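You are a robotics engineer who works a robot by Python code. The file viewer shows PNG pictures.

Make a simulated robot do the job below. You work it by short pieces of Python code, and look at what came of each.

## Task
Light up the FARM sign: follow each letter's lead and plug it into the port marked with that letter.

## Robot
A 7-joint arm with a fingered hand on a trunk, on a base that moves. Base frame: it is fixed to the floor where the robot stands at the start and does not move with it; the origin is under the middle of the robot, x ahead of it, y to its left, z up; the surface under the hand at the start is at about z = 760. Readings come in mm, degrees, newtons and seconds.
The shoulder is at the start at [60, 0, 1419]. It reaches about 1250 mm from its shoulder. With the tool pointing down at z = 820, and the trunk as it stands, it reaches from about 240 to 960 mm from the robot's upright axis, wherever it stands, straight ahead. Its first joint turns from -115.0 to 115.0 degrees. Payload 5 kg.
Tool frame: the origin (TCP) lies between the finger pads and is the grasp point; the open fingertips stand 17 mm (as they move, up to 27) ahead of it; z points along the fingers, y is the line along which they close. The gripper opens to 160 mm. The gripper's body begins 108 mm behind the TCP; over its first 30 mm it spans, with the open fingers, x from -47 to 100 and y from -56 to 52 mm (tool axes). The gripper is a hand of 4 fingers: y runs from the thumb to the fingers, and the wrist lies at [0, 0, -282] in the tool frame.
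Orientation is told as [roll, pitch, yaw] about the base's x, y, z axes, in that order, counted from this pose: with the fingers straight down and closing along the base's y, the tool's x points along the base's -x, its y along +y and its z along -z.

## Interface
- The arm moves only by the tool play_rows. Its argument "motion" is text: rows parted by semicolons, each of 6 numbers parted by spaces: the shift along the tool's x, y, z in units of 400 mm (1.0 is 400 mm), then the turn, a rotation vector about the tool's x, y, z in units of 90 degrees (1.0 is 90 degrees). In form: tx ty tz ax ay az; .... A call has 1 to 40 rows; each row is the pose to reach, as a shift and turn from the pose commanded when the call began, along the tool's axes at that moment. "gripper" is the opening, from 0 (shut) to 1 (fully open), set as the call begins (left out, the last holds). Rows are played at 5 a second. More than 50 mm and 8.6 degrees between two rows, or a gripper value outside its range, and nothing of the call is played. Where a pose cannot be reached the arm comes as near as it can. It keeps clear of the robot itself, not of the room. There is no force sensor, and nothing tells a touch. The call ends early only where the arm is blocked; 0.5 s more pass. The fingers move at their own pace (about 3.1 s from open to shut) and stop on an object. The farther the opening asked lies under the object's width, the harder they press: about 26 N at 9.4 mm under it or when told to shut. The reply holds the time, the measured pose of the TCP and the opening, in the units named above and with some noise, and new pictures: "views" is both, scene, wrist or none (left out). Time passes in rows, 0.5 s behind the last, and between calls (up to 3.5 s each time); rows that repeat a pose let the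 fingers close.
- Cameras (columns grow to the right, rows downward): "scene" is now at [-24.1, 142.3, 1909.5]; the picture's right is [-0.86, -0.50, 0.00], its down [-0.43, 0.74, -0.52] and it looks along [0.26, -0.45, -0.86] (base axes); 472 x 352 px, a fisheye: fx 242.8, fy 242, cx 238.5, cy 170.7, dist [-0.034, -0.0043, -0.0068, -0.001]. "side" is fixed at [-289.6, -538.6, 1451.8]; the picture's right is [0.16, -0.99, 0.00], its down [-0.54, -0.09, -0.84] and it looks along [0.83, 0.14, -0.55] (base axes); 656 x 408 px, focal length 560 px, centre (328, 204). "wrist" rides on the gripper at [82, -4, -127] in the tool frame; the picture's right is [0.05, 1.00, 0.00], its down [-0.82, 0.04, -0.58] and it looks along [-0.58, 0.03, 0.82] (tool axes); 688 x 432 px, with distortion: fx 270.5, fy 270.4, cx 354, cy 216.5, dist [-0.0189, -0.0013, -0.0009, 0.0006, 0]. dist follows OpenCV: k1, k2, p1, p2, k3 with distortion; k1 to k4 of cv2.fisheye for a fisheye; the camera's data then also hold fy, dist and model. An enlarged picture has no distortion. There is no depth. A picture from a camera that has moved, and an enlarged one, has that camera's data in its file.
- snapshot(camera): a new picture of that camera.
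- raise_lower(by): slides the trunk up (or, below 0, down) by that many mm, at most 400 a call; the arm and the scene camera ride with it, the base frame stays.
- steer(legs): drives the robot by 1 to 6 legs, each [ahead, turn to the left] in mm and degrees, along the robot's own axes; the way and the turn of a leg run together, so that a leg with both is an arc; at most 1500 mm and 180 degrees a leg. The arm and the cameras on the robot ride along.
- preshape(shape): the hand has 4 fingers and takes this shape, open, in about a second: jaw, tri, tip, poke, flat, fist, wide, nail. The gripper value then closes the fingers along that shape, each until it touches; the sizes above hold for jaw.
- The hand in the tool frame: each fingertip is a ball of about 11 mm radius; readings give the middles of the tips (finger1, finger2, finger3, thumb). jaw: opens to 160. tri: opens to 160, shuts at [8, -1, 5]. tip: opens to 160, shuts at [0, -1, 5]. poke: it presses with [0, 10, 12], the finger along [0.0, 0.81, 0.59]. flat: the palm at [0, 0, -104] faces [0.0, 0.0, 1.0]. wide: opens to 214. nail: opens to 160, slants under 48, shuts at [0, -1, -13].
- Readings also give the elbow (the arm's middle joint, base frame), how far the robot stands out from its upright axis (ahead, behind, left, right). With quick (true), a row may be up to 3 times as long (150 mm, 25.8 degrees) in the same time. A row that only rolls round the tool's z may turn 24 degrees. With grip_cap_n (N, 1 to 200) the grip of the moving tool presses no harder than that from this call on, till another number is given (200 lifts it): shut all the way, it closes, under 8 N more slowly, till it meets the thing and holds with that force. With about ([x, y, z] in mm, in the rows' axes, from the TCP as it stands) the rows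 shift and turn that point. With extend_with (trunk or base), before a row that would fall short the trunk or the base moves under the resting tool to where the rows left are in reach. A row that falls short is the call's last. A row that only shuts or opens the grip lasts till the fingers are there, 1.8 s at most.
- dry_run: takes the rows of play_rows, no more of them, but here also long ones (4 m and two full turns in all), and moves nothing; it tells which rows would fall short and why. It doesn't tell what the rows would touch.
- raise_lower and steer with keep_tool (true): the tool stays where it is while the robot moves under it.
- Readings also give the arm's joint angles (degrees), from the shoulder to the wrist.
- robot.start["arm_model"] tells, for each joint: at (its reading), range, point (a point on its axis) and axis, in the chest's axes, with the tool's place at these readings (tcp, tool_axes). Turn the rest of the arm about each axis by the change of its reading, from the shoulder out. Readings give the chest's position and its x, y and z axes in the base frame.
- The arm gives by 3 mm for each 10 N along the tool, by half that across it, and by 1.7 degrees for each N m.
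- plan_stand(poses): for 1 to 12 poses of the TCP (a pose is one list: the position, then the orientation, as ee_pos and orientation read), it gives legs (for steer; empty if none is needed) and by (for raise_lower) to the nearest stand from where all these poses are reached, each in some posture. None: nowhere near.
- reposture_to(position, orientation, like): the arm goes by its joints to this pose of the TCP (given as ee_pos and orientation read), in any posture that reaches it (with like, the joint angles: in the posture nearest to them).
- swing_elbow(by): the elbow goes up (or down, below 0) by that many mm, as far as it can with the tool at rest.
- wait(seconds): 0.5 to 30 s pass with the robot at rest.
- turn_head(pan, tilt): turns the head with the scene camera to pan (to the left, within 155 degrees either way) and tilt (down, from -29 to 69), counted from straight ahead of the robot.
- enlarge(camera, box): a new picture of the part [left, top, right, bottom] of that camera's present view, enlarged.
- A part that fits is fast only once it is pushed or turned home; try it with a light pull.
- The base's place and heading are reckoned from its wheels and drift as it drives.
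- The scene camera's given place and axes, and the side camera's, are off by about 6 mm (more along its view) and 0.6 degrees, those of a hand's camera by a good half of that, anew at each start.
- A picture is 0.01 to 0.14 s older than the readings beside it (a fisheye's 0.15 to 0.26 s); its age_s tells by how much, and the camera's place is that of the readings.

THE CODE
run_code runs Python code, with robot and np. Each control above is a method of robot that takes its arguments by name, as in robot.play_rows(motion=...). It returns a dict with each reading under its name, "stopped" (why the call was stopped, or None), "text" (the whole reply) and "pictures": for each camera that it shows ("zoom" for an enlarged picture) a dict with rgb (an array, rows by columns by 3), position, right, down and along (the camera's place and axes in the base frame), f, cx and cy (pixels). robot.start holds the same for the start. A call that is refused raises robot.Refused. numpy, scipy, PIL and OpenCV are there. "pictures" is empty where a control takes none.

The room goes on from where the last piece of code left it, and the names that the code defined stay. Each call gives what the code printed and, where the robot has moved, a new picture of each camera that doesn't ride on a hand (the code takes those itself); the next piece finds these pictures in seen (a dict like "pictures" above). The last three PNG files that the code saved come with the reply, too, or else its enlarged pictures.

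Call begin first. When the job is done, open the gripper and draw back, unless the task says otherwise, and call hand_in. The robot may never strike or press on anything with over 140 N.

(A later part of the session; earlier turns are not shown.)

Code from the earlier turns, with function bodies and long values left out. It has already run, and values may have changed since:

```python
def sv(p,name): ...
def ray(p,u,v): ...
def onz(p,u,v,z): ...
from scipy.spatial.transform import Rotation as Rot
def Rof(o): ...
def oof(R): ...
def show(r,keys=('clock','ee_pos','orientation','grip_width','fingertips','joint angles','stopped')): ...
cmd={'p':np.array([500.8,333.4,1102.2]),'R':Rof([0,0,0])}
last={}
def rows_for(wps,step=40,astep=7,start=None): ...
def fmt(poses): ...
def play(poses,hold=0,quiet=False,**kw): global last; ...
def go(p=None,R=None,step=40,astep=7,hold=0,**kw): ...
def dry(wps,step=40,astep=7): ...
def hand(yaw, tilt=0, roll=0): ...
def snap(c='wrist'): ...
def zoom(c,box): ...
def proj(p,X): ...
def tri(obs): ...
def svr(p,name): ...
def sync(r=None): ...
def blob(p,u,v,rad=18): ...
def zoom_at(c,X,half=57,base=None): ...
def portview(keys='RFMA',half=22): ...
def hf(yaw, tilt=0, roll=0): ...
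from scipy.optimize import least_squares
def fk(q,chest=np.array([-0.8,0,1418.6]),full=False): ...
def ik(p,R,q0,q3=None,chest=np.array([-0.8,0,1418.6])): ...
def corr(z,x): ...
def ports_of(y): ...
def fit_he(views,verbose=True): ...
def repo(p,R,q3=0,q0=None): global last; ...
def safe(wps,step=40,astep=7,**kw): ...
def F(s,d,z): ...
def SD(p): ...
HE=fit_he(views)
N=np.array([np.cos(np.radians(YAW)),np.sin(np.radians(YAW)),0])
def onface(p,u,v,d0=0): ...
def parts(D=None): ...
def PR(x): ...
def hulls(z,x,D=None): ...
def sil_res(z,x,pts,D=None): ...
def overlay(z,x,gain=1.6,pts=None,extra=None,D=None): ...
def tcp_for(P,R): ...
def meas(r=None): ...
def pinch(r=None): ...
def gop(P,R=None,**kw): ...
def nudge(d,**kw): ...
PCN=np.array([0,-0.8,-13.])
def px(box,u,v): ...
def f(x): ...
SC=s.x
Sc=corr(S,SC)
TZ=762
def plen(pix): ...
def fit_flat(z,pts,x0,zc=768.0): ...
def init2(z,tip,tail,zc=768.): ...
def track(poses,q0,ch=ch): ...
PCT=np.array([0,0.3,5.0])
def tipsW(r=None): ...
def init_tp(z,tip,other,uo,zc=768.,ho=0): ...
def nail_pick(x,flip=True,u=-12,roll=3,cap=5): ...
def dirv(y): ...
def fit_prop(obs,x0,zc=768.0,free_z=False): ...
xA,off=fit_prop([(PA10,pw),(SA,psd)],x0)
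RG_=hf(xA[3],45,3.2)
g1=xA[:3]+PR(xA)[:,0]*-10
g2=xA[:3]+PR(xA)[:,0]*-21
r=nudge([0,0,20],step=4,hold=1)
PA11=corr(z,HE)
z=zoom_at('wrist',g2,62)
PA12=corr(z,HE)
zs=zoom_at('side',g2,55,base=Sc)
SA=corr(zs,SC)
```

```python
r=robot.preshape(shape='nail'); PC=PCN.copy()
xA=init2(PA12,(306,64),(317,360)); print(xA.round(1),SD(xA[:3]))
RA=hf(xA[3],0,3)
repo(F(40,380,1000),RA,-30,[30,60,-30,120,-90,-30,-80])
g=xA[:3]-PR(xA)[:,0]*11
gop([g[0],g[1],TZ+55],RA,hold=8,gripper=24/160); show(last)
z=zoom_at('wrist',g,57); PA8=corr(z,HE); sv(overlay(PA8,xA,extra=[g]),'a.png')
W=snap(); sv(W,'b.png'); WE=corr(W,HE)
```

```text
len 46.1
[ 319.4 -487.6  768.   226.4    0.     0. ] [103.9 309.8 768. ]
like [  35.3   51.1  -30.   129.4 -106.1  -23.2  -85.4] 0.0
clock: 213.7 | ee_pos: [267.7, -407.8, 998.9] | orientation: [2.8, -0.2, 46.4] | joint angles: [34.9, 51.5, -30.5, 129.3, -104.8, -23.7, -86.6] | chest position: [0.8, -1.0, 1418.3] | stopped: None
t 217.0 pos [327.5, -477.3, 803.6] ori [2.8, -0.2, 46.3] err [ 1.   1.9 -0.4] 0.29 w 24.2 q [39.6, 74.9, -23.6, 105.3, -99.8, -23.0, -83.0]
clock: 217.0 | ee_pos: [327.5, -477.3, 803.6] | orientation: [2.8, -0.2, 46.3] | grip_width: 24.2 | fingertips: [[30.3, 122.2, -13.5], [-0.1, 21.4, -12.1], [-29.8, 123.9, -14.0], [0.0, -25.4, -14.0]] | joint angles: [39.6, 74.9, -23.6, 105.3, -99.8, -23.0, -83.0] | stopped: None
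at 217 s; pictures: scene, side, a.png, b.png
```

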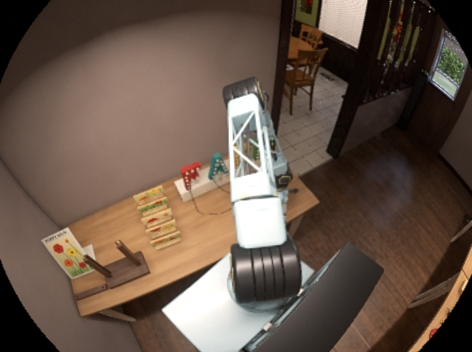

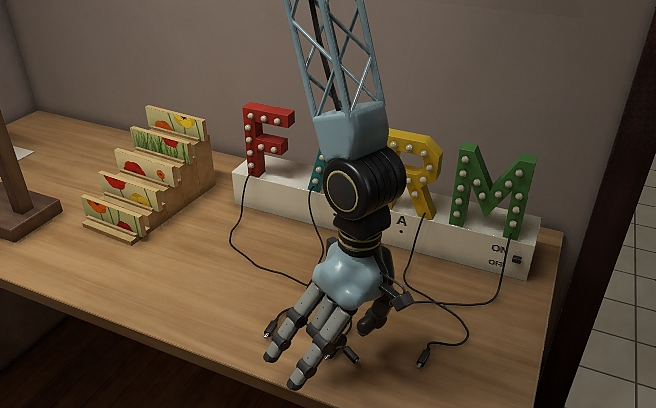

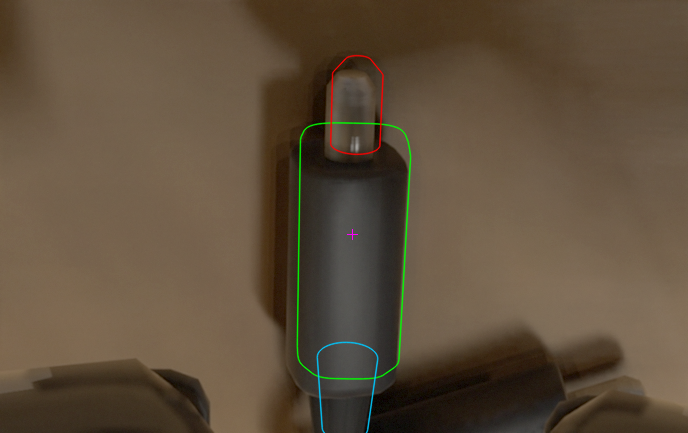

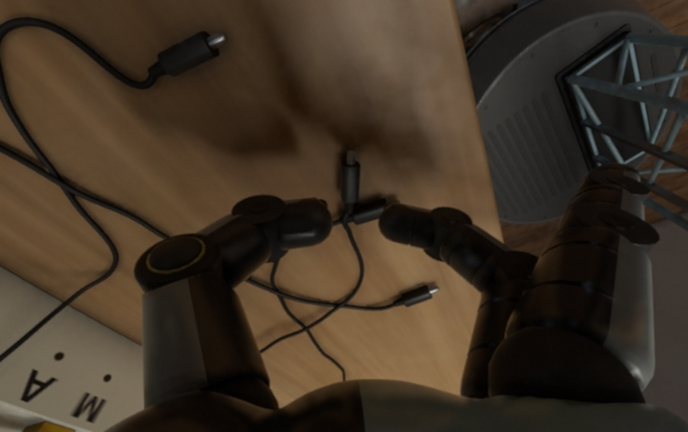

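```python
print('edge',SD(onz(WE,455,5,TZ)),SD(onz(WE,480,125,TZ)),SD(onz(WE,501,225,TZ)))
xA=init_tp(PA8,(350,78),(340,396),-27,ho=5); print(xA.round(1))
nail_pick(xA,u=-12)
R1=hf(185,0,3)
safe([(tcp_for(F(70,320,840),cmd['R']),cmd['R']),(tcp_for(F(-110,385,840),R1),R1),(tcp_for(F(-118,425,815),R1),R1)],step=15,astep=4,hold=1); show(last)
sv(snap(),'a.png')
zs=zoom('side',[150,170,400,400]); sv(overlay(zs,None),'b.png')
```

```text
edge [155.  394.6 762. ] [ 86.3 394.2 762. ] [ -5.6 394.6 762. ]
len 37.0 expected 36.5
[ 321.4 -486.7  768.   226.1    0.     0. ]
t 219.9 pos [330.3, -477.7, 760.5] ori [2.8, -0.2, 46.3] err [ 1.1 -0.1 -0. ] 0.33 w 23.9 q [40.7, 79.3, -21.7, 101.4, -97.9, -21.5, -83.9]
pinch [ 330.7 -478.2  773.5] [ 329.7 -478.1  768. ]
t 222.7 pos [329.5, -477.5, 761.8] ori [3.3, -0.2, 46.3] err [0.3 0.1 1.3] 0.4 w 7.4 q [40.2, 79.5, -22.4, 101.2, -99.2, -22.4, -82.3]
clock: 222.7 | ee_pos: [329.5, -477.5, 761.8] | orientation: [3.3, -0.2, 46.3] | grip_width: 7.4 | fingertips: [[30.1, 109.8, -2.0], [-0.8, 12.8, -12.2], [-30.4, 105.2, -1.4], [0.2, -18.4, -13.5]] | joint angles: [40.2, 79.5, -22.4, 101.2, -99.2, -22.4, -82.3] | stopped: None
t 223.9 pos [329.3, -476.6, 791.8] ori [2.6, 0.1, 46.2] err [ 0.1  1.  -0.7] 0.42 w 7.4 q [39.7, 76.1, -23.2, 104.2, -99.2, -22.7, -83.0]
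clock: 223.9 | ee_pos: [329.3, -476.6, 791.8] | orientation: [2.6, 0.1, 46.2] | grip_width: 7.4 | fingertips: [[30.1, 109.8, -2.0], [-0.4, 11.2, -11.8], [-30.1, 101.0, 2.3], [0.2, -18.4, -13.5]] | joint angles: [39.7, 76.1, -23.2, 104.2, -99.2, -22.7, -83.0] | stopped: None
t 228.8 pos [266.6, -242.0, 803.5] ori [2.9, 0.0, 5.2] err [-1.2  0.3  1.5] 0.22 w 7.5 q [27.3, 77.4, -18.7, 132.2, -39.6, -33.4, -92.8]
clock: 228.8 | ee_pos: [266.6, -242.0, 803.5] | orientation: [2.9, 0.0, 5.2] | grip_width: 7.5 | fingertips: [[30.1, 109.8, -2.0], [-0.4, 11.2, -11.8], [-30.1, 101.0, 2.3], [0.2, -18.4, -13.5]] | joint angles: [27.3, 77.4, -18.7, 132.2, -39.6, -33.4, -92.8] | stopped: None
at 229 s; pictures: scene, side, a.png, b.png
```

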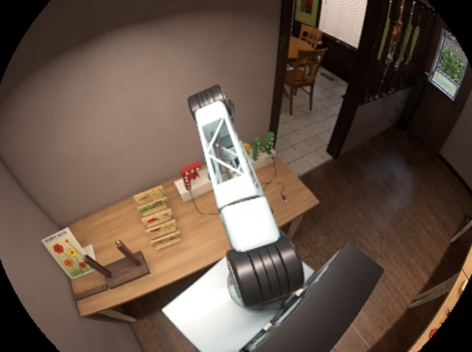

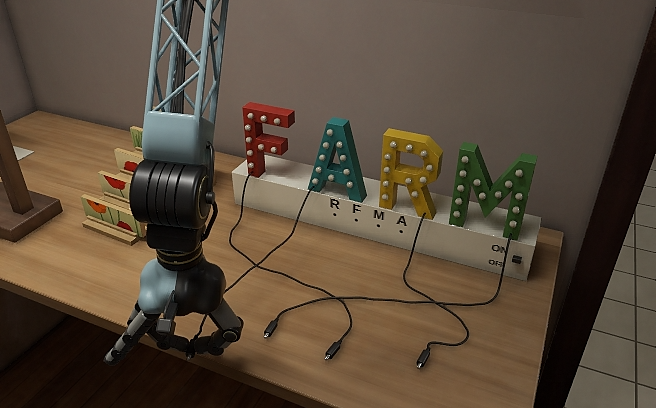

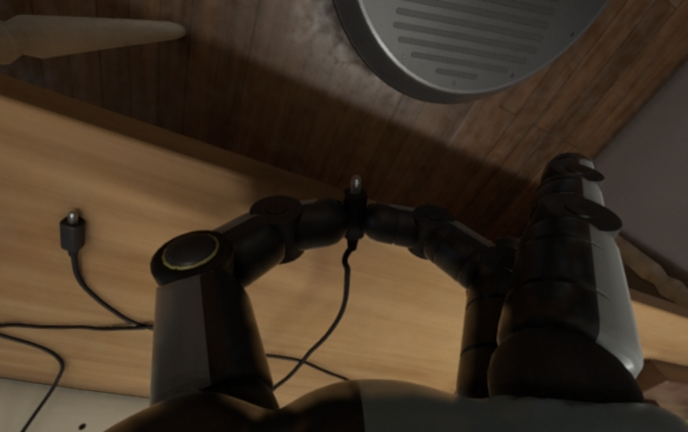

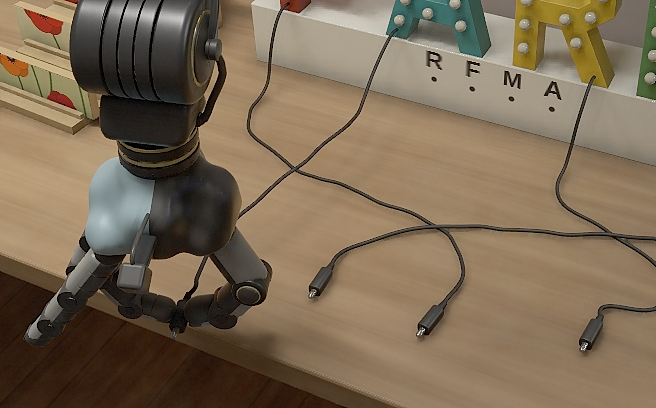

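```python
R1=hf(185,-10,3)
gop(F(-116,434,785),R1,step=8,hold=1)
gop(F(-116,437,768),R1,step=4,hold=1); show(last)
W=snap(); sv(overlay(W,None),'a.png')
zs=zoom('side',[150,170,400,400]); sv(overlay(zs,None),'b.png')
```

```text
t 230.1 pos [260.2, -242.2, 771.7] ori [3.1, -9.7, 4.4] err [-0.6 -0.5 -0.5] 0.3 w 7.5 q [32.0, 84.0, -19.5, 131.1, -38.8, -48.2, -98.0]
t 232.1 pos [257.7, -242.2, 755.1] ori [3.2, -9.8, 4.3] err [-0.2 -1.3 -0.1] 0.28 w 6.9 q [32.1, 86.2, -19.3, 129.4, -38.1, -48.7, -98.2]
clock: 232.1 | ee_pos: [257.7, -242.2, 755.1] | orientation: [3.2, -9.8, 4.3] | grip_width: 6.9 | fingertips: [[30.1, 109.8, -2.0], [-0.4, 11.2, -11.8], [-30.1, 101.0, 2.3], [0.2, -18.4, -13.5]] | joint angles: [32.1, 86.2, -19.3, 129.4, -38.1, -48.7, -98.2] | stopped: None
at 232 s; pictures: scene, side, a.png, b.png
```

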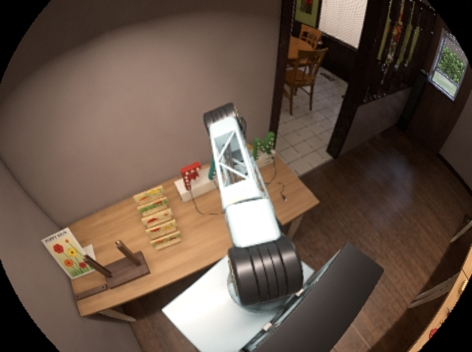

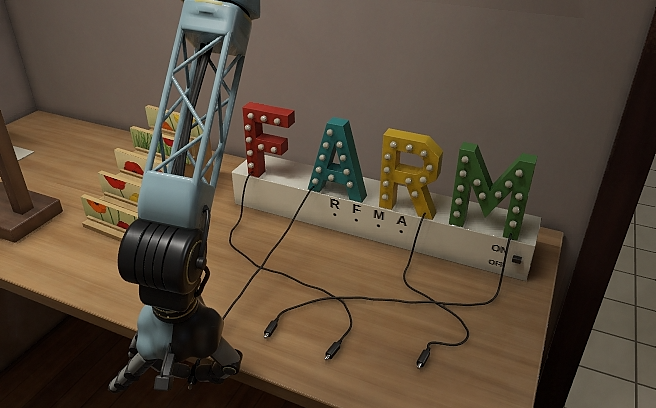

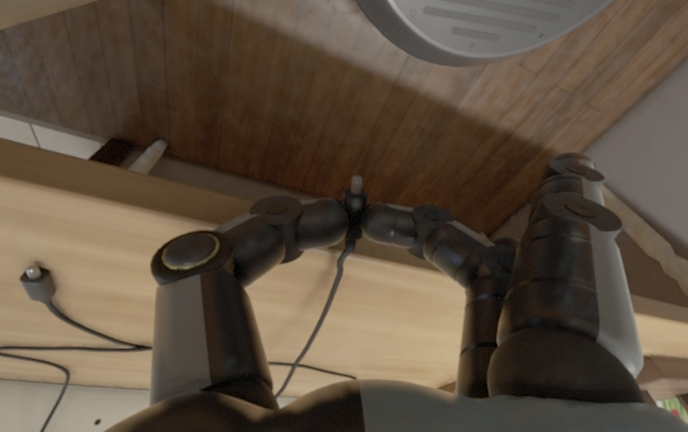

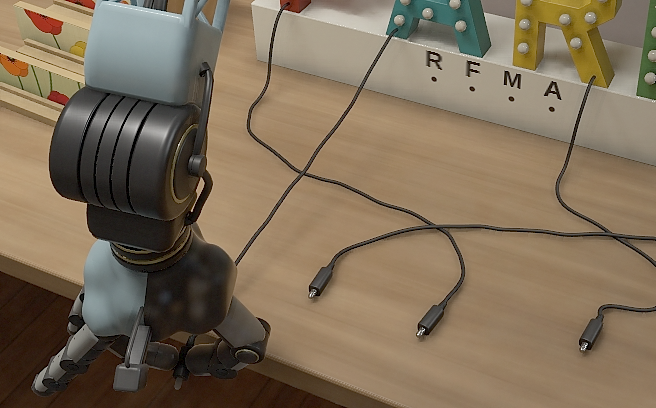

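```python
gop(F(-116,431,764),R1,step=3,hold=1)
r=go(hold=3,gripper=12/160); show(r)
r=go(hold=3,gripper=30/160); show(r)
nudge([0,0,50],step=10,hold=1)
z=zoom_at('wrist',F(-116,415,755),70); PA13=corr(z,HE); sv(overlay(PA13,None),'a.png')
safe([(F(-20,400,900),hf(185,0,0))],hold=1)
zs=zoom_at('side',F(-116,415,755),55,base=Sc); SA=corr(zs,SC); sv(overlay(SA,None),'b.png')
```

```text
t 233.3 pos [264.1, -243.3, 751.6] ori [3.2, -9.8, 4.3] err [ 0.4 -0.8  0.4] 0.28 w 6.8 q [31.8, 86.3, -18.9, 128.6, -38.0, -48.0, -97.6]
t 235.3 pos [264.1, -243.3, 751.5] ori [3.2, -9.8, 4.3] err [ 0.4 -0.8  0.3] 0.28 w 12.4 q [31.8, 86.3, -18.9, 128.6, -38.0, -48.0, -97.6]
clock: 235.3 | ee_pos: [264.1, -243.3, 751.5] | orientation: [3.2, -9.8, 4.3] | grip_width: 12.4 | fingertips: [[29.2, 116.4, -8.2], [-0.4, 15.9, -12.2], [-29.4, 124.3, -14.8], [-0.5, -19.6, -13.9]] | joint angles: [31.8, 86.3, -18.9, 128.6, -38.0, -48.0, -97.6] | stopped: None
t 236.8 pos [264.1, -243.3, 751.5] ori [3.2, -9.8, 4.3] err [ 0.4 -0.8  0.3] 0.28 w 30.4 q [31.8, 86.3, -18.9, 128.6, -38.0, -48.0, -97.6]
clock: 236.8 | ee_pos: [264.1, -243.3, 751.5] | orientation: [3.2, -9.8, 4.3] | grip_width: 30.4 | fingertips: [[29.9, 124.0, -14.5], [0.3, 25.4, -12.1], [-29.4, 124.3, -14.8], [-0.7, -27.7, -14.5]] | joint angles: [31.8, 86.3, -18.9, 128.6, -38.0, -48.0, -97.6] | stopped: None
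t 238.2 pos [264.2, -242.5, 801.0] ori [3.2, -9.8, 4.4] err [ 0.5 -0.  -0.2] 0.24 w 30.4 q [31.2, 80.6, -20.5, 133.8, -40.3, -47.9, -97.1]
t 239.6 pos [264.6, -343.3, 900.4] ori [0.1, 0.1, 4.9] err [-1.1  0.8  0.4] 0.17 w 30.4 q [34.6, 63.2, -24.0, 132.7, -58.5, -25.2, -84.9]
at 240 s; pictures: scene, side, a.png, b.png
```

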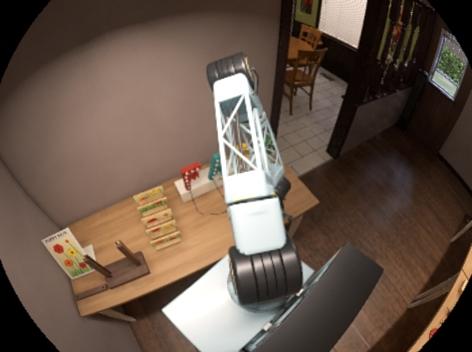

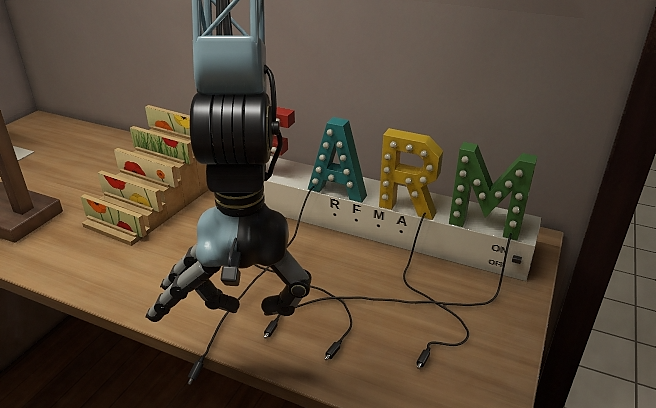

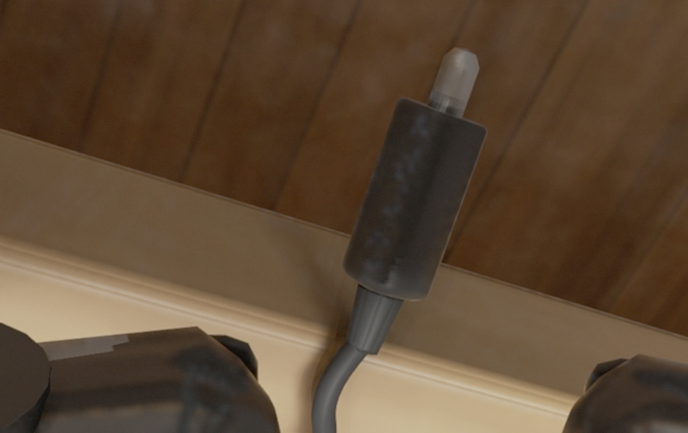

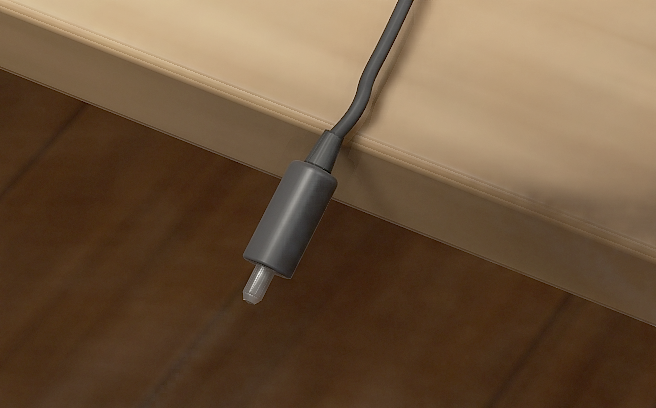

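```python
def fit_free(obs,x0,sig=1.0,verbose=True):
    n=len(obs)
    def xi(y,i):
        x=np.array([y[0],y[1],y[2],y[3],y[4],y[5]])
        if i>0: x[:3]+=y[4+2*i]*np.array(obs[i][0]['right'])+y[5+2*i]*np.array(obs[i][0]['down'])
        return x
    def f(y):
        e=[]
        for i,(z,pts) in enumerate(obs): e+=sil_res(z,xi(y,i),pts)
        return e+list(y[6:]*0.3/sig)+[0.01*(y[5]-x0[5])]
    s=least_squares(f,[*x0,*np.zeros(2*(n-1))],loss='soft_l1',f_scale=0.3)
    if verbose: print('res',np.round(s.fun,1),'off',s.x[6:].round(1))
    return [xi(s.x,i) for i in range(n)]
def init_tri(tipobs,tailobs):
    a,ra=tri(tipobs); b,rb=tri(tailobs); d=(a-b)/np.linalg.norm(a-b); print('len',np.linalg.norm(a-b).round(1),ra,rb)
    return np.array([*((a+b)/2+d*13.85),np.degrees(np.arctan2(d[1],d[0]))%360,np.degrees(np.arcsin(d[2])),0])
x0=init_tri([(PA13,463,49),(SA,249,301)],[(PA13,363,350),(SA,334,134)]); print(x0.round(1),SD(x0[:3]))
pw={'b':[(398,103),(372,178),(346,258),(486,132),(460,208),(432,288),(415,102),(475,122),(410,301)],'p':[(442,65),(432,95),(478,70),(467,107),(463,48)],'r':[(357,292),(347,340),(400,305),(379,350)]}
psd={'b':[(290,168),(268,212),(245,256),(337,187),(314,232),(292,275),(282,276),(250,262)],'p':[(254,270),(243,292),(273,277),(262,299),(249,303)],'r':[(325,131),(342,140)]}
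xs=fit_free([(PA13,pw),(SA,psd)],x0); xA=xs[0]; print(xA.round(1),SD(xA[:3]),SD(xA[:3]-PR(xA)[:,0]*21))
sv(overlay(PA13,xs[0]),'a.png'); sv(overlay(SA,xs[1]),'b.png')
```

```text
len 47.2 [0.12, 0.12] [0.01, 0.01]
[ 261.6 -235.9  746.3  166.3  -22.5    0. ] [-123.2  432.9  746.3]
res [ 0.1  0.2  0.1 -0.   0.1  0.2 -0.1  0.2  0.1 -0.1 -0.2 -0.1  0.2  0.1  0.1 -0.2 -0.1 -0.2 -0.3 -0.6 -0.3 -0.1 -0.3 -0.2 -0.3  0.1 -0.1 -0.2 -0.1  0.   0.1
  0.2 -0.4  0.1 -0.   0.1] off [ 0.4 -0. ]
[ 261.7 -235.3  745.5  164.9  -23.8    9.7] [-123.8  432.9  745.5] [-123.9  413.7  754. ]
at 240 s; pictures: a.png, b.png
```

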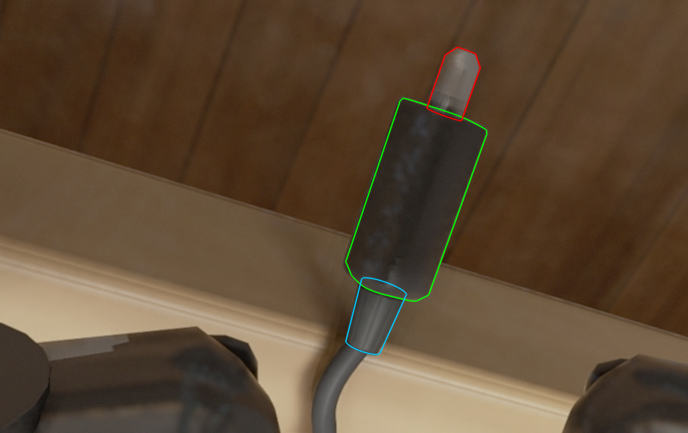

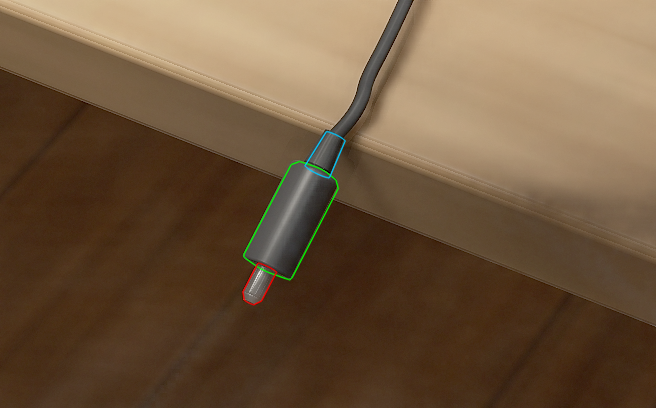

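```python
r=robot.preshape(shape='tip'); PC=PCT.copy()
g=xA[:3]-PR(xA)[:,0]*21
def pathA(y0,y1,g,tgt,t0=27,t1=50,n=9):
    return [(g+(tgt-g)*t+[0,0,40*np.sin(np.pi*t)]-hf(y0+(y1-y0)*t,t0+(t1-t0)*t,7)@PCT,hf(y0+(y1-y0)*t,t0+(t1-t0)*t,7)) for t in np.linspace(0,1,n)]
for q3 in(-25,0,25):
  for q0 in([20,60,q3,110,150,-30,90],[20,60,q3,110,-30,30,-90]):
    print(q3); print(track(pathA(165,344.5,g,F(71,60,803),n=7),q0))
```

```text
-25
[[ 18.  84. -22. 112. 238. -27.  16.]
 [  8.  83. -26. 108. 214. -26.  19.]
 [  2.  82. -27. 108. 183. -17.  27.]
 [ -8.  86. -35. 111. 161.  -2.  32.]
 [  1.  84. -28. 114. 211.  29. -49.]
 [ 16.  85. -25. 112. 185.  54. -62.]
 [ 32.  87. -25.  99. 153.  65. -73.]]
-25
[[  18.   84.  -22.  112.   58.   27. -164.]
 [   8.   83.  -26.  108.   34.   26. -161.]
 [   2.   82.  -27.  108.    3.   17. -153.]
 [  -8.   86.  -35.  111.  -20.    2. -148.]
 [   1.   84.  -28.  114.   31.  -29. -229.]
 [  16.   85.  -25.  112.    5.  -54. -242.]
 [  32.   87.  -25.   99.  -27.  -65. -253.]]
0
[[ 42.  79.   0. 112. 157. -18.  84.]
 [ 33.  77.  -0. 108. 138. -28.  82.]
 [ 28.  75.  -0. 108. 113. -34.  83.]
 [ 26.  75.  -0. 111.  80. -40.  88.]
 [ 31.  77.  -0. 114.  44. -50.  91.]
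 [ 43.  79.  -0. 112.   8. -57.  83.]
 [ 55.  82.  -0.  99. -34. -51.  80.]]
0
[[  42.   79.    0.  112.  -23.   18.  -96.]
 [  33.   77.   -0.  108.  -42.   28.  -98.]
 [  28.   75.   -0.  108.  -67.   34.  -97.]
 [  26.   75.   -0.  111. -100.   40.  -92.]
 [  31.   77.   -0.  114. -136.   50.  -89.]
 [  43.   79.   -0.  112. -172.   57.  -97.]
 [  55.   82.   -0.   99. -214.   51. -100.]]
25
[[ 68.  85.  24. 112. 106. -39. 123.]
 [ 58.  82.  25. 108. 103. -51. 104.]
 [ 52.  81.  25. 108.  91. -59.  90.]
 [ 51.  81.  25. 111.  69. -66.  79.]
 [ 57.  82.  25. 114.  40. -69.  66.]
 [ 70.  85.  25. 112.   7. -61.  49.]
 [ 79.  87.  25.  99. -31. -37.  49.]]
25
[[  67.   85.   24.  112.  -74.   39.  -57.]
 [  58.   82.   25.  108.  -77.   51.  -76.]
 [  52.   81.   25.  108.  -89.   59.  -90.]
 [  51.   81.   25.  111. -111.   66. -101.]
 [  57.   82.   25.  114. -140.   69. -114.]
 [  70.   85.   25.  112. -173.   61. -131.]
 [  79.   87.   25.   99. -211.   37. -131.]]
at 240 s; pictures: scene, side
```

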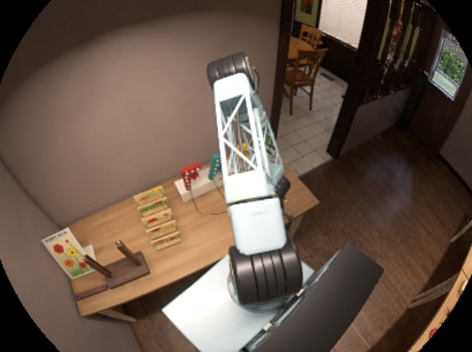

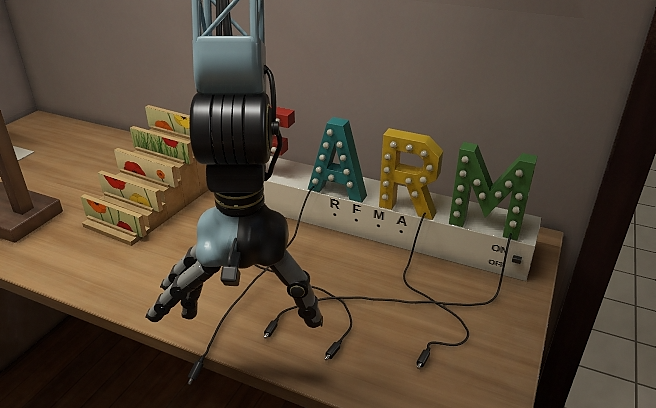

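```python
def hp(x,th,roll=0,psi=0):
    return PR([0,0,0,x[3],x[4],0])@Rot.from_euler('z',-psi,degrees=True).as_matrix()@hf(0,th,roll)
RG_=hp(xA,51,8,2.5)
def hand_pts(P,R):
    t=tcp_for(P,R)
    return {n:SD(t+R@np.array(v)) for n,v in dict(idleR=[-30,123,-14],idleRsq=[-30,110,-3],idleF=[30,123,-14],thumb=[0,-23,4],thDIP=[0,-35,-22],thDIPc=[-12,-35,-8],f2=[0,21,6],f2DIPc=[-11,46,-3],wrist=[0,0,-282]).items()}
print(hand_pts(g,RG_))
safe([(F(-100,400,980),cmd['R'])])
repo(F(-120,420,960),RG_,12,[52,60,12,112,125,-27,108])
gop(g-RG_[:,2]*30,RG_,hold=8,gripper=24/160,grip_cap_n=200); show(last)
z=zoom_at('wrist',g+PR(xA)[:,0]*6,66); PA14=corr(z,HE); sv(overlay(PA14,xA,extra=[pinch()]),'a.png')
zs=zoom_at('side',g+[0,0,10],55,base=Sc); SA=corr(zs,SC); sv(overlay(SA,xs[1]),'b.png')
```

```text
{'idleR': array([-245.6,  381.3,  775.1]), 'idleRsq': array([-234.1,  386. ,  763.5]), 'idleF': array([-240.4,  434.7,  801.9]), 'thumb': array([-100.7,  412.7,  751.5]), 'thDIP': array([-85.8, 400.5, 772.7]), 'thDIPc': array([-88.5, 396.3, 755. ]), 'f2': array([-144.5,  414.7,  756.1]), 'f2DIPc': array([-169.1,  401.4,  762.7]), 'wrist': array([ -89.7,  282.8, 1007.1])}
t 241.6 pos [287.9, -268.2, 979.1] ori [-0.3, 0.1, 4.9] err [ 0.8 -1.2 -0.9] 0.33 w 159.6 q [26.6, 51.4, -23.0, 143.7, -54.9, -21.7, -83.3]
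like [ 54.6  55.8  12.  128.4 143.4 -29.5  93.8] 0.0
clock: 249.8 | ee_pos: [272.4, -242.5, 959.1] | orientation: [9.1, 26.6, -9.8] | joint angles: [54.0, 55.8, 11.3, 128.4, 143.6, -29.0, 93.5] | chest position: [-0.5, -0.2, 1419.1] | stopped: None
t 252.9 pos [296.0, -249.5, 782.3] ori [9.2, 26.8, -10.0] err [ 1.5 -0.6 -2.5] 0.2 w 20.5 q [49.7, 76.9, 7.4, 111.9, 140.7, -23.9, 96.4]
clock: 252.9 | ee_pos: [296.0, -249.5, 782.3] | orientation: [9.2, 26.8, -10.0] | grip_width: 20.5 | fingertips: [[29.8, 118.2, -9.0], [-0.2, 2.0, -0.4], [-30.5, 117.6, -8.8], [-0.2, -20.2, -0.4]] | joint angles: [49.7, 76.9, 7.4, 111.9, 140.7, -23.9, 96.4] | stopped: None
at 253 s; pictures: scene, side, a.png, b.png
```

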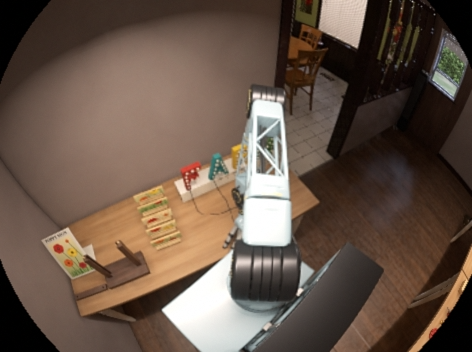

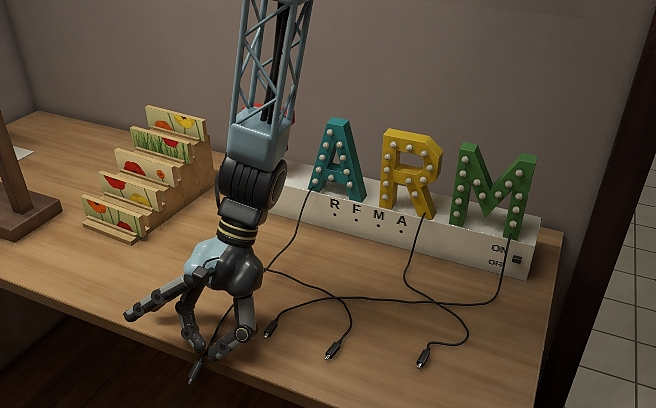

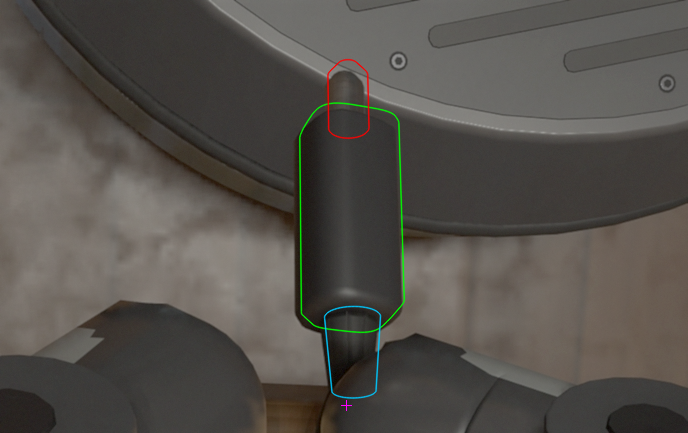

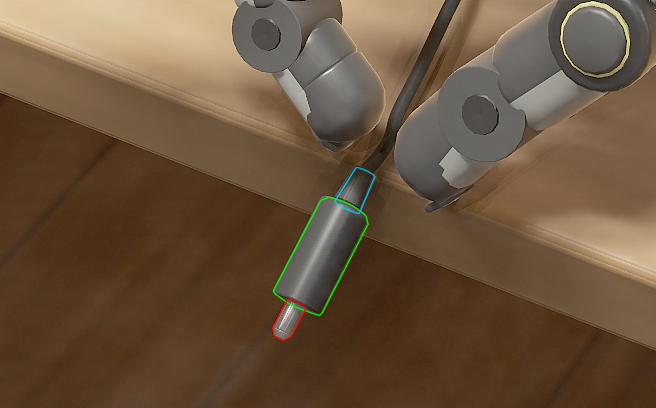

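```python
r=nudge([0,0,15],hold=4,gripper=34/160); show(r)
r=go(hold=4,gripper=24/160); show(r)
z=zoom_at('wrist',g+PR(xA)[:,0]*6,66); PA14=corr(z,HE); sv(overlay(PA14,xA,extra=[pinch()]),'a.png')
zs=zoom_at('side',g+[0,0,20],55,base=Sc); SA=corr(zs,SC); sv(overlay(SA,xs[1]),'b.png')
```

```text
t 254.1 pos [295.6, -249.9, 798.1] ori [9.3, 26.5, -9.9] err [ 1.1 -1.  -1.7] 0.14 w 33.6 q [50.0, 75.2, 7.7, 113.4, 140.7, -24.1, 96.4]
clock: 254.1 | ee_pos: [295.6, -249.9, 798.1] | orientation: [9.3, 26.5, -9.9] | grip_width: 33.6 | fingertips: [[30.5, 123.5, -14.7], [0.7, 26.6, 5.6], [-30.3, 123.8, -15.2], [-0.4, -28.3, 3.3]] | joint angles: [50.0, 75.2, 7.7, 113.4, 140.7, -24.1, 96.4] | stopped: None
t 255.9 pos [295.6, -249.8, 798.1] ori [9.3, 26.5, -9.9] err [ 1.1 -0.9 -1.7] 0.14 w 23.3 q [50.0, 75.3, 7.7, 113.3, 140.7, -24.2, 96.4]
clock: 255.9 | ee_pos: [295.6, -249.8, 798.1] | orientation: [9.3, 26.5, -9.9] | grip_width: 23.3 | fingertips: [[29.9, 123.1, -12.5], [-0.4, 22.3, 6.2], [-29.9, 121.8, -12.8], [-0.6, -25.0, 4.1]] | joint angles: [50.0, 75.3, 7.7, 113.3, 140.7, -24.2, 96.4] | stopped: None
at 256 s; pictures: scene, side, a.png, b.png
```

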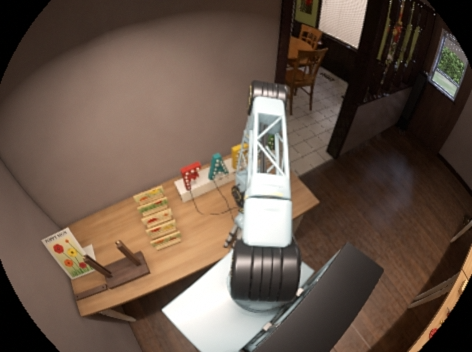

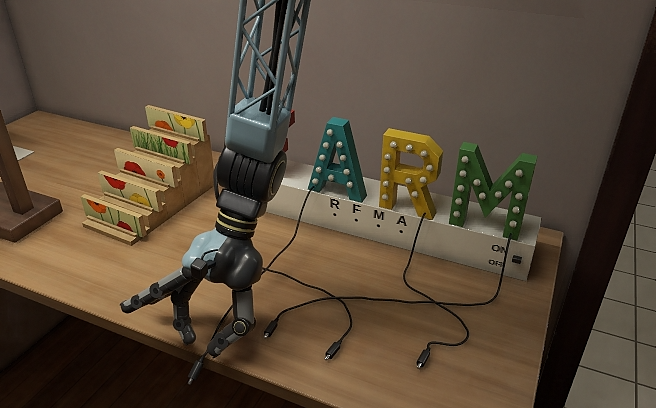

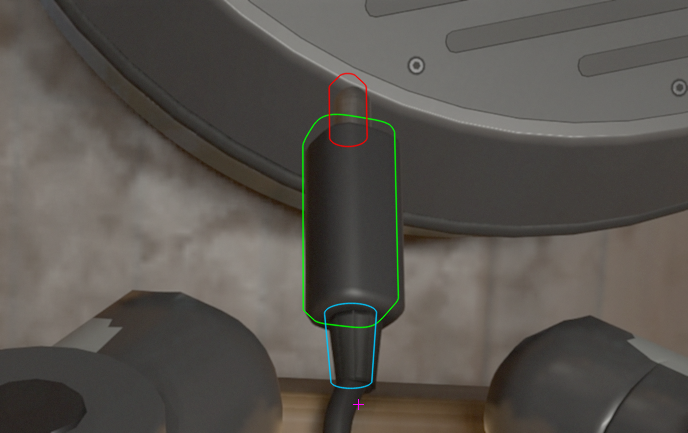

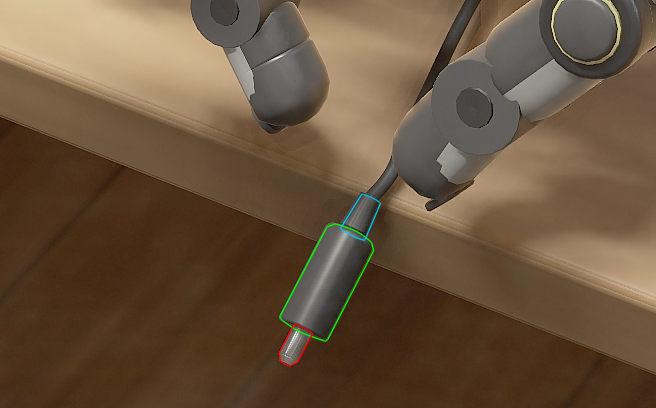

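```python
gg=g+N*0.7-[0,0,0.5]
gop(gg+[0,0,25]-N*4,RG_,step=8,quiet=True)
gop(gg+[0,0,3]-N*2,RG_,step=5,hold=1)
gop(gg,RG_,step=2,hold=2); show(last); print(SD(pinch()),SD(g))
z=zoom_at('wrist',g+PR(xA)[:,0]*6,66); PA14=corr(z,HE); sv(overlay(PA14,None,extra=[pinch()]),'a.png')
zs=zoom_at('side',g,55,base=Sc); SA=corr(zs,SC); sv(overlay(SA,None),'b.png')
```

```text
t 258.6 pos [280.5, -241.5, 761.4] ori [9.1, 26.5, -10.0] err [-0.5 -0.   0.6] 0.24 w 23.5 q [48.8, 79.4, 5.9, 111.6, 139.6, -21.1, 97.6]
t 259.7 pos [281.7, -241.9, 760.0] ori [8.5, 26.6, -10.6] err [-1.2  0.1  2.2] 0.79 w 23.2 q [48.2, 79.4, 5.6, 111.6, 139.7, -20.7, 98.3]
clock: 259.7 | ee_pos: [281.7, -241.9, 760.0] | orientation: [8.5, 26.6, -10.6] | grip_width: 23.2 | fingertips: [[30.1, 121.7, -14.0], [-0.4, 22.3, 6.2], [-29.7, 124.9, -15.0], [-0.6, -25.0, 4.1]] | joint angles: [48.2, 79.4, 5.6, 111.6, 139.7, -20.7, 98.3] | stopped: None
[-123.6  414.2  755.6] [-123.9  413.7  754. ]
at 260 s; pictures: scene, side, a.png, b.png
```

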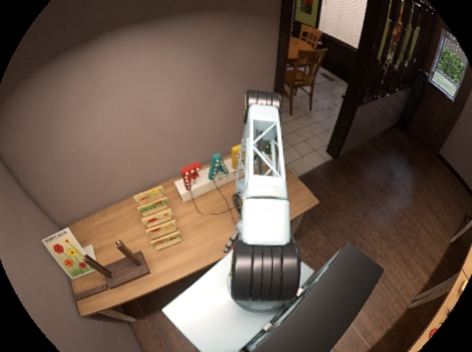

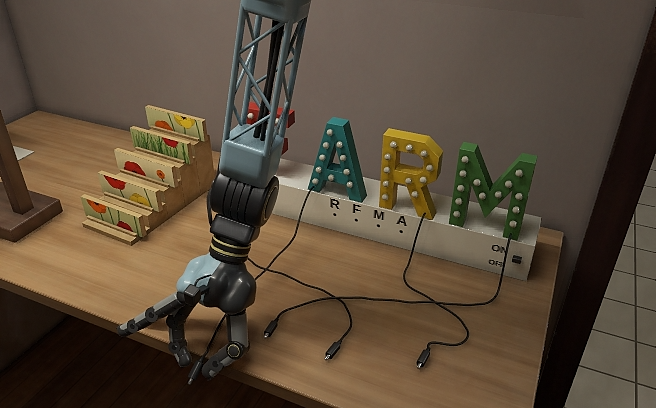

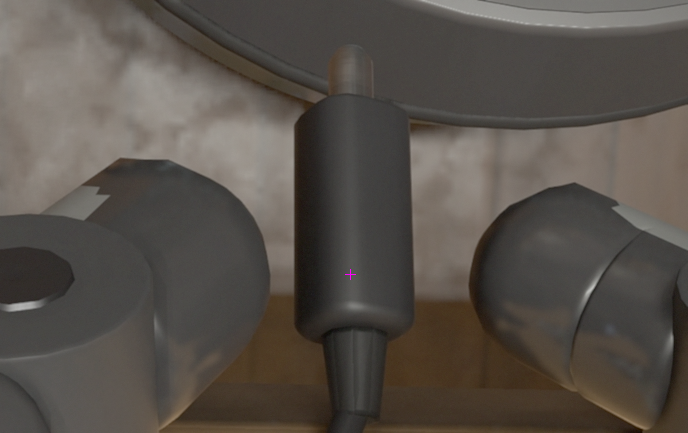

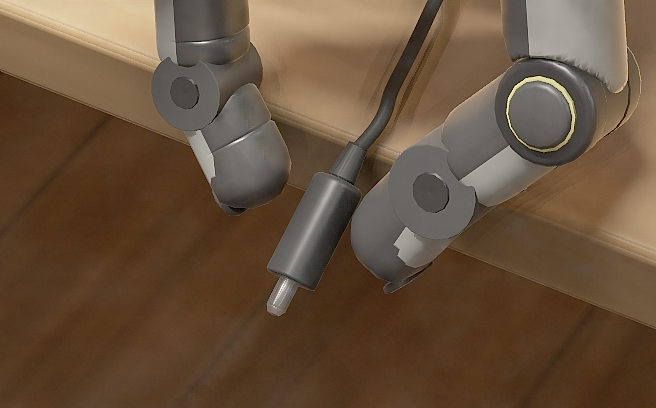

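```python
def fit_all(obs,x0,balls,b0,rad=None,sig=1.5):
    # obs: [(z,plugpts)], balls: per view {name:pts}
    names=list(b0)
    def offs(y,i): return np.zeros(3) if i==0 else y[6]*np.array(obs[i][0]['right'])+y[7]*np.array(obs[i][0]['down'])
    def f(y):
        e=[]
        for i,(z,pts) in enumerate(obs):
            x=y[:6].copy(); x[:3]+=offs(y,i); e+=sil_res(z,x,pts)
            for j,n in enumerate(names):
                c=y[8+4*j:11+4*j]+offs(y,i)
                for u,v in balls[i].get(n,[]):
                    o,d=ray(z,u,v); e.append(np.linalg.norm(np.cross(c-o,d))-y[11+4*j])
        e+=[y[6]*0.3/sig,y[7]*0.3/sig,0.01*(y[5]-x0[5])]
        for j,n in enumerate(names): e.append((y[11+4*j]-b0[n][3])*(0.3 if rad is None else 10))
        return e
    s=least_squares(f,[*x0,0,0,*np.concatenate([b0[n] for n in names])],loss='soft_l1',f_scale=0.3); y=s.x
    print('res',np.round(s.fun,1),'off',y[6:8].round(1)); x=y[:6]
    print('plug',x.round(1)); B={n:y[8+4*j:12+4*j] for j,n in enumerate(names)}
    p,R=meas()
    for n in names: print(n,'r',B[n][3].round(1),'in plug frame (u,left,up)',(PR([0,0,0,x[3],x[4],0]).T@(B[n][:3]-x[:3])).round(1),'in tool',(R.T@(B[n][:3]-p)).round(1))
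    return x,B,offs(y,1)
pw={'b':[(295,125),(295,220),(296,325),(410,118),(412,220),(414,320),(330,97),(370,96),(312,107),(398,107)],'p':[(330,60),(329,88),(372,60),(374,88),(351,45)],'r':[(325,345),(331,405),(387,345),(381,408)]}
psd={'b':[(314,178),(291,222),(268,266),(359,197),(338,243),(316,286),(275,274),(308,288)],'p':[(277,283),(268,302),(296,290),(286,309),(275,315)],'r':[(349,143),(363,151)]}
bw={'th':[(200,171),(237,196),(262,233),(270,280),(264,315),(250,343)],'f2':[(545,190),(507,207),(481,237),(470,280),(474,312),(487,335),(510,355)]}
bs={'th':[(361,204),(352,222),(351,243),(358,261),(372,274)],'f2':[(285,143),(290,165),(285,187),(272,200),(252,208),(212,183)]}
T=tipsW()
xA,B,off=fit_all([(PA14,pw),(SA,psd)],xA,[bw,bs],{'th':[*T[3],12.2],'f2':[*T[1],10.5]})
```

```text
res [-0.1 -0.1  0.2  0.1 -0.1 -0.1  0.1  0.  -0.   0.1 -0.   0.1 -0.1  0.  -0.1  0.  -0.   0.2 -0.1  0.1 -0.  -0.1 -0.1  0.   0.2  0.1 -0.  -0.1 -0.1  0.1  0.1
 -0.1 -0.2 -0.1 -0.1 -0.4 -0.  -0.1 -0.1 -0.3 -0.  -0.2 -0.1 -0.2 -0.3 -0.1 -0.6 -0.1  0.1  0.1  0.1 -0.1  0.1 -0.2  0.1 -0.   0.  -0.1  0.1 -0.   0.2  0.1
 -0. ] off [ 0.3 -0. ]
plug [ 262.9 -234.7  743.8  164.2  -26.1   33.7]
th r 12.6 in plug frame (u,left,up) [-21.4  22.5   0.1] in tool [ -0.5 -21.4   4.1]
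f2 r 10.5 in plug frame (u,left,up) [-21.7 -23.3   5.3] in tool [-0.3 24.6  5.7]
at 260 s; pictures: none, as the robot has not moved
```

```python
PCT=np.array([0,2.3,5.0]); PC=PCT.copy(); PCN[1]=1.8
Pp=PR([0,0,0,xA[3],xA[4],0])
g=xA[:3]+Pp@np.array([-20,0,-0.8])
RG_=hp(xA,46,6,2.0); print(hand_pts(g,RG_))
gop(g+[0,0,3],RG_,step=3,astep=2,hold=1)
gop(g,RG_,step=1.5,hold=2); print(SD(pinch()),SD(g),Pp.T@(pinch()-xA[:3]))
z=zoom_at('wrist',g+PR(xA)[:,0]*6,66); PA14=corr(z,HE); sv(overlay(PA14,xA,extra=[pinch()]),'a.png')
x2=xA.copy(); x2[:3]+=off
zs=zoom_at('side',g,55,base=Sc); SA=corr(zs,SC); sv(overlay(SA,x2,extra=[pinch()]),'b.png')
```

```text
{'idleR': array([-244. ,  380.2,  772.7]), 'idleRsq': array([-232.2,  383.8,  761. ]), 'idleF': array([-241.3,  436.7,  792.9]), 'thumb': array([-99.3, 413.1, 750.1]), 'thDIP': array([-84.8, 404.2, 773.1]), 'thDIPc': array([-86.8, 397.6, 755.9]), 'f2': array([-143.2,  414.2,  753. ]), 'f2DIPc': array([-167.7,  401.1,  760.4]), 'wrist': array([ -93.8,  316.3, 1020.1])}
t 261.2 pos [281.3, -243.3, 759.6] ori [6.5, 19.8, -12.7] err [-0.1 -0.4  0.3] 0.22 w 24.3 q [44.8, 78.0, 0.8, 116.3, 138.1, -8.0, 101.9]
t 262.2 pos [281.1, -243.5, 757.8] ori [6.3, 19.7, -12.9] err [-0.3 -0.6  1.5] 0.35 w 24.3 q [44.4, 78.2, 0.5, 116.1, 138.2, -7.7, 102.2]
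[-123.8  413.8  753.4] [-124.6  413.7  751.9] [-20.5493148    0.72824487   0.57627599]
at 262 s; pictures: scene, side, a.png, b.png
```

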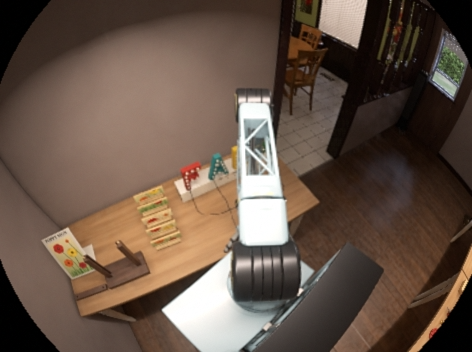

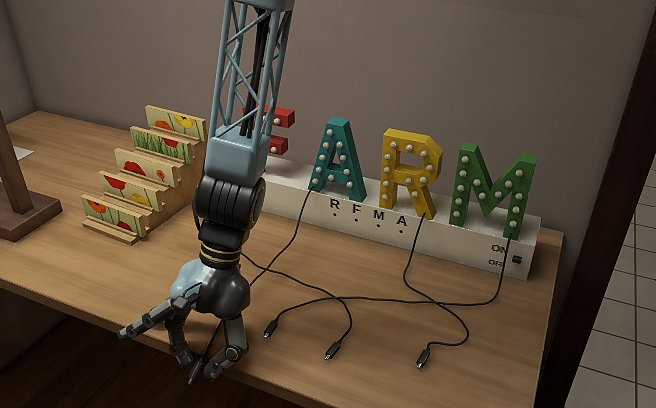

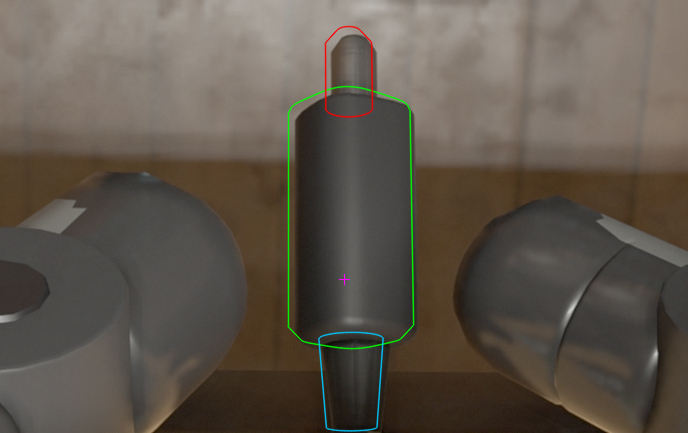

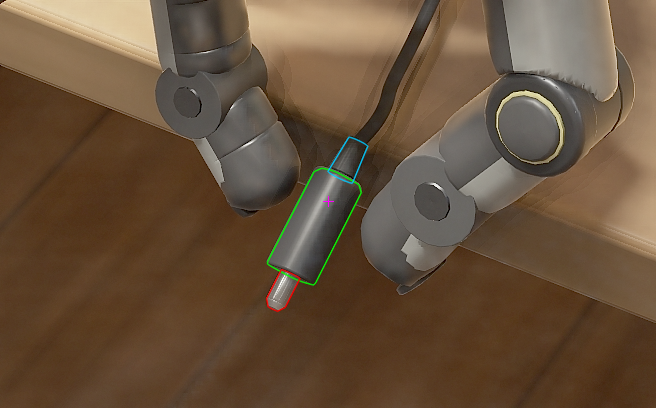

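```python
nudge([0,0,-0.7])
r=go(hold=6,gripper=0,grip_cap_n=5); show(r)
z0=corr(zoom_at('wrist',pinch()+PR(xA)[:,0]*6,66),HE); sv(overlay(z0,None,extra=[pinch()]),'a.png')
box0=None
r=nudge(np.array([0,0,30])+N*8,step=6,hold=1); show(r)
z=corr(zoom_at('wrist',pinch()+PR(xA)[:,0]*6,66),HE); sv(overlay(z,None,extra=[pinch()]),'b.png')
zs=zoom_at('side',pinch(),55,base=Sc); SA=corr(zs,SC); sv(overlay(SA,None,extra=[pinch()]),'c.png')
```

```text
t 262.7 pos [281.0, -243.4, 757.4] ori [6.2, 19.7, -13.0] err [-0.4 -0.5  1.8] 0.46 w 23.7 q [44.3, 78.3, 0.4, 116.1, 138.3, -7.6, 102.3]
t 265.0 pos [280.7, -241.8, 758.2] ori [7.3, 19.4, -12.7] err [-0.7  1.1  2.6] 0.69 w 6.8 q [45.9, 78.3, 1.4, 116.1, 137.9, -8.1, 101.4]
clock: 265.0 | ee_pos: [280.7, -241.8, 758.2] | orientation: [7.3, 19.4, -12.7] | grip_width: 6.8 | fingertips: [[30.5, 102.6, 1.0], [0.2, 14.4, 6.4], [-29.3, 116.1, -7.0], [0.2, -18.6, 5.1]] | joint angles: [45.9, 78.3, 1.4, 116.1, 137.9, -8.1, 101.4] | stopped: None
t 266.8 pos [289.1, -244.2, 784.7] ori [6.6, 19.8, -12.7] err [-0.   0.8 -0.9] 0.17 w 8.0 q [45.5, 74.9, 1.9, 118.1, 138.1, -9.7, 101.8]
clock: 266.8 | ee_pos: [289.1, -244.2, 784.7] | orientation: [6.6, 19.8, -12.7] | grip_width: 8.0 | fingertips: [[30.3, 110.1, -3.2], [-1.1, 13.6, 7.2], [-30.2, 111.6, -3.0], [-0.6, -17.6, 4.3]] | joint angles: [45.5, 74.9, 1.9, 118.1, 138.1, -9.7, 101.8] | stopped: None
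at 267 s; pictures: scene, side, a.png, b.png, c.png
```

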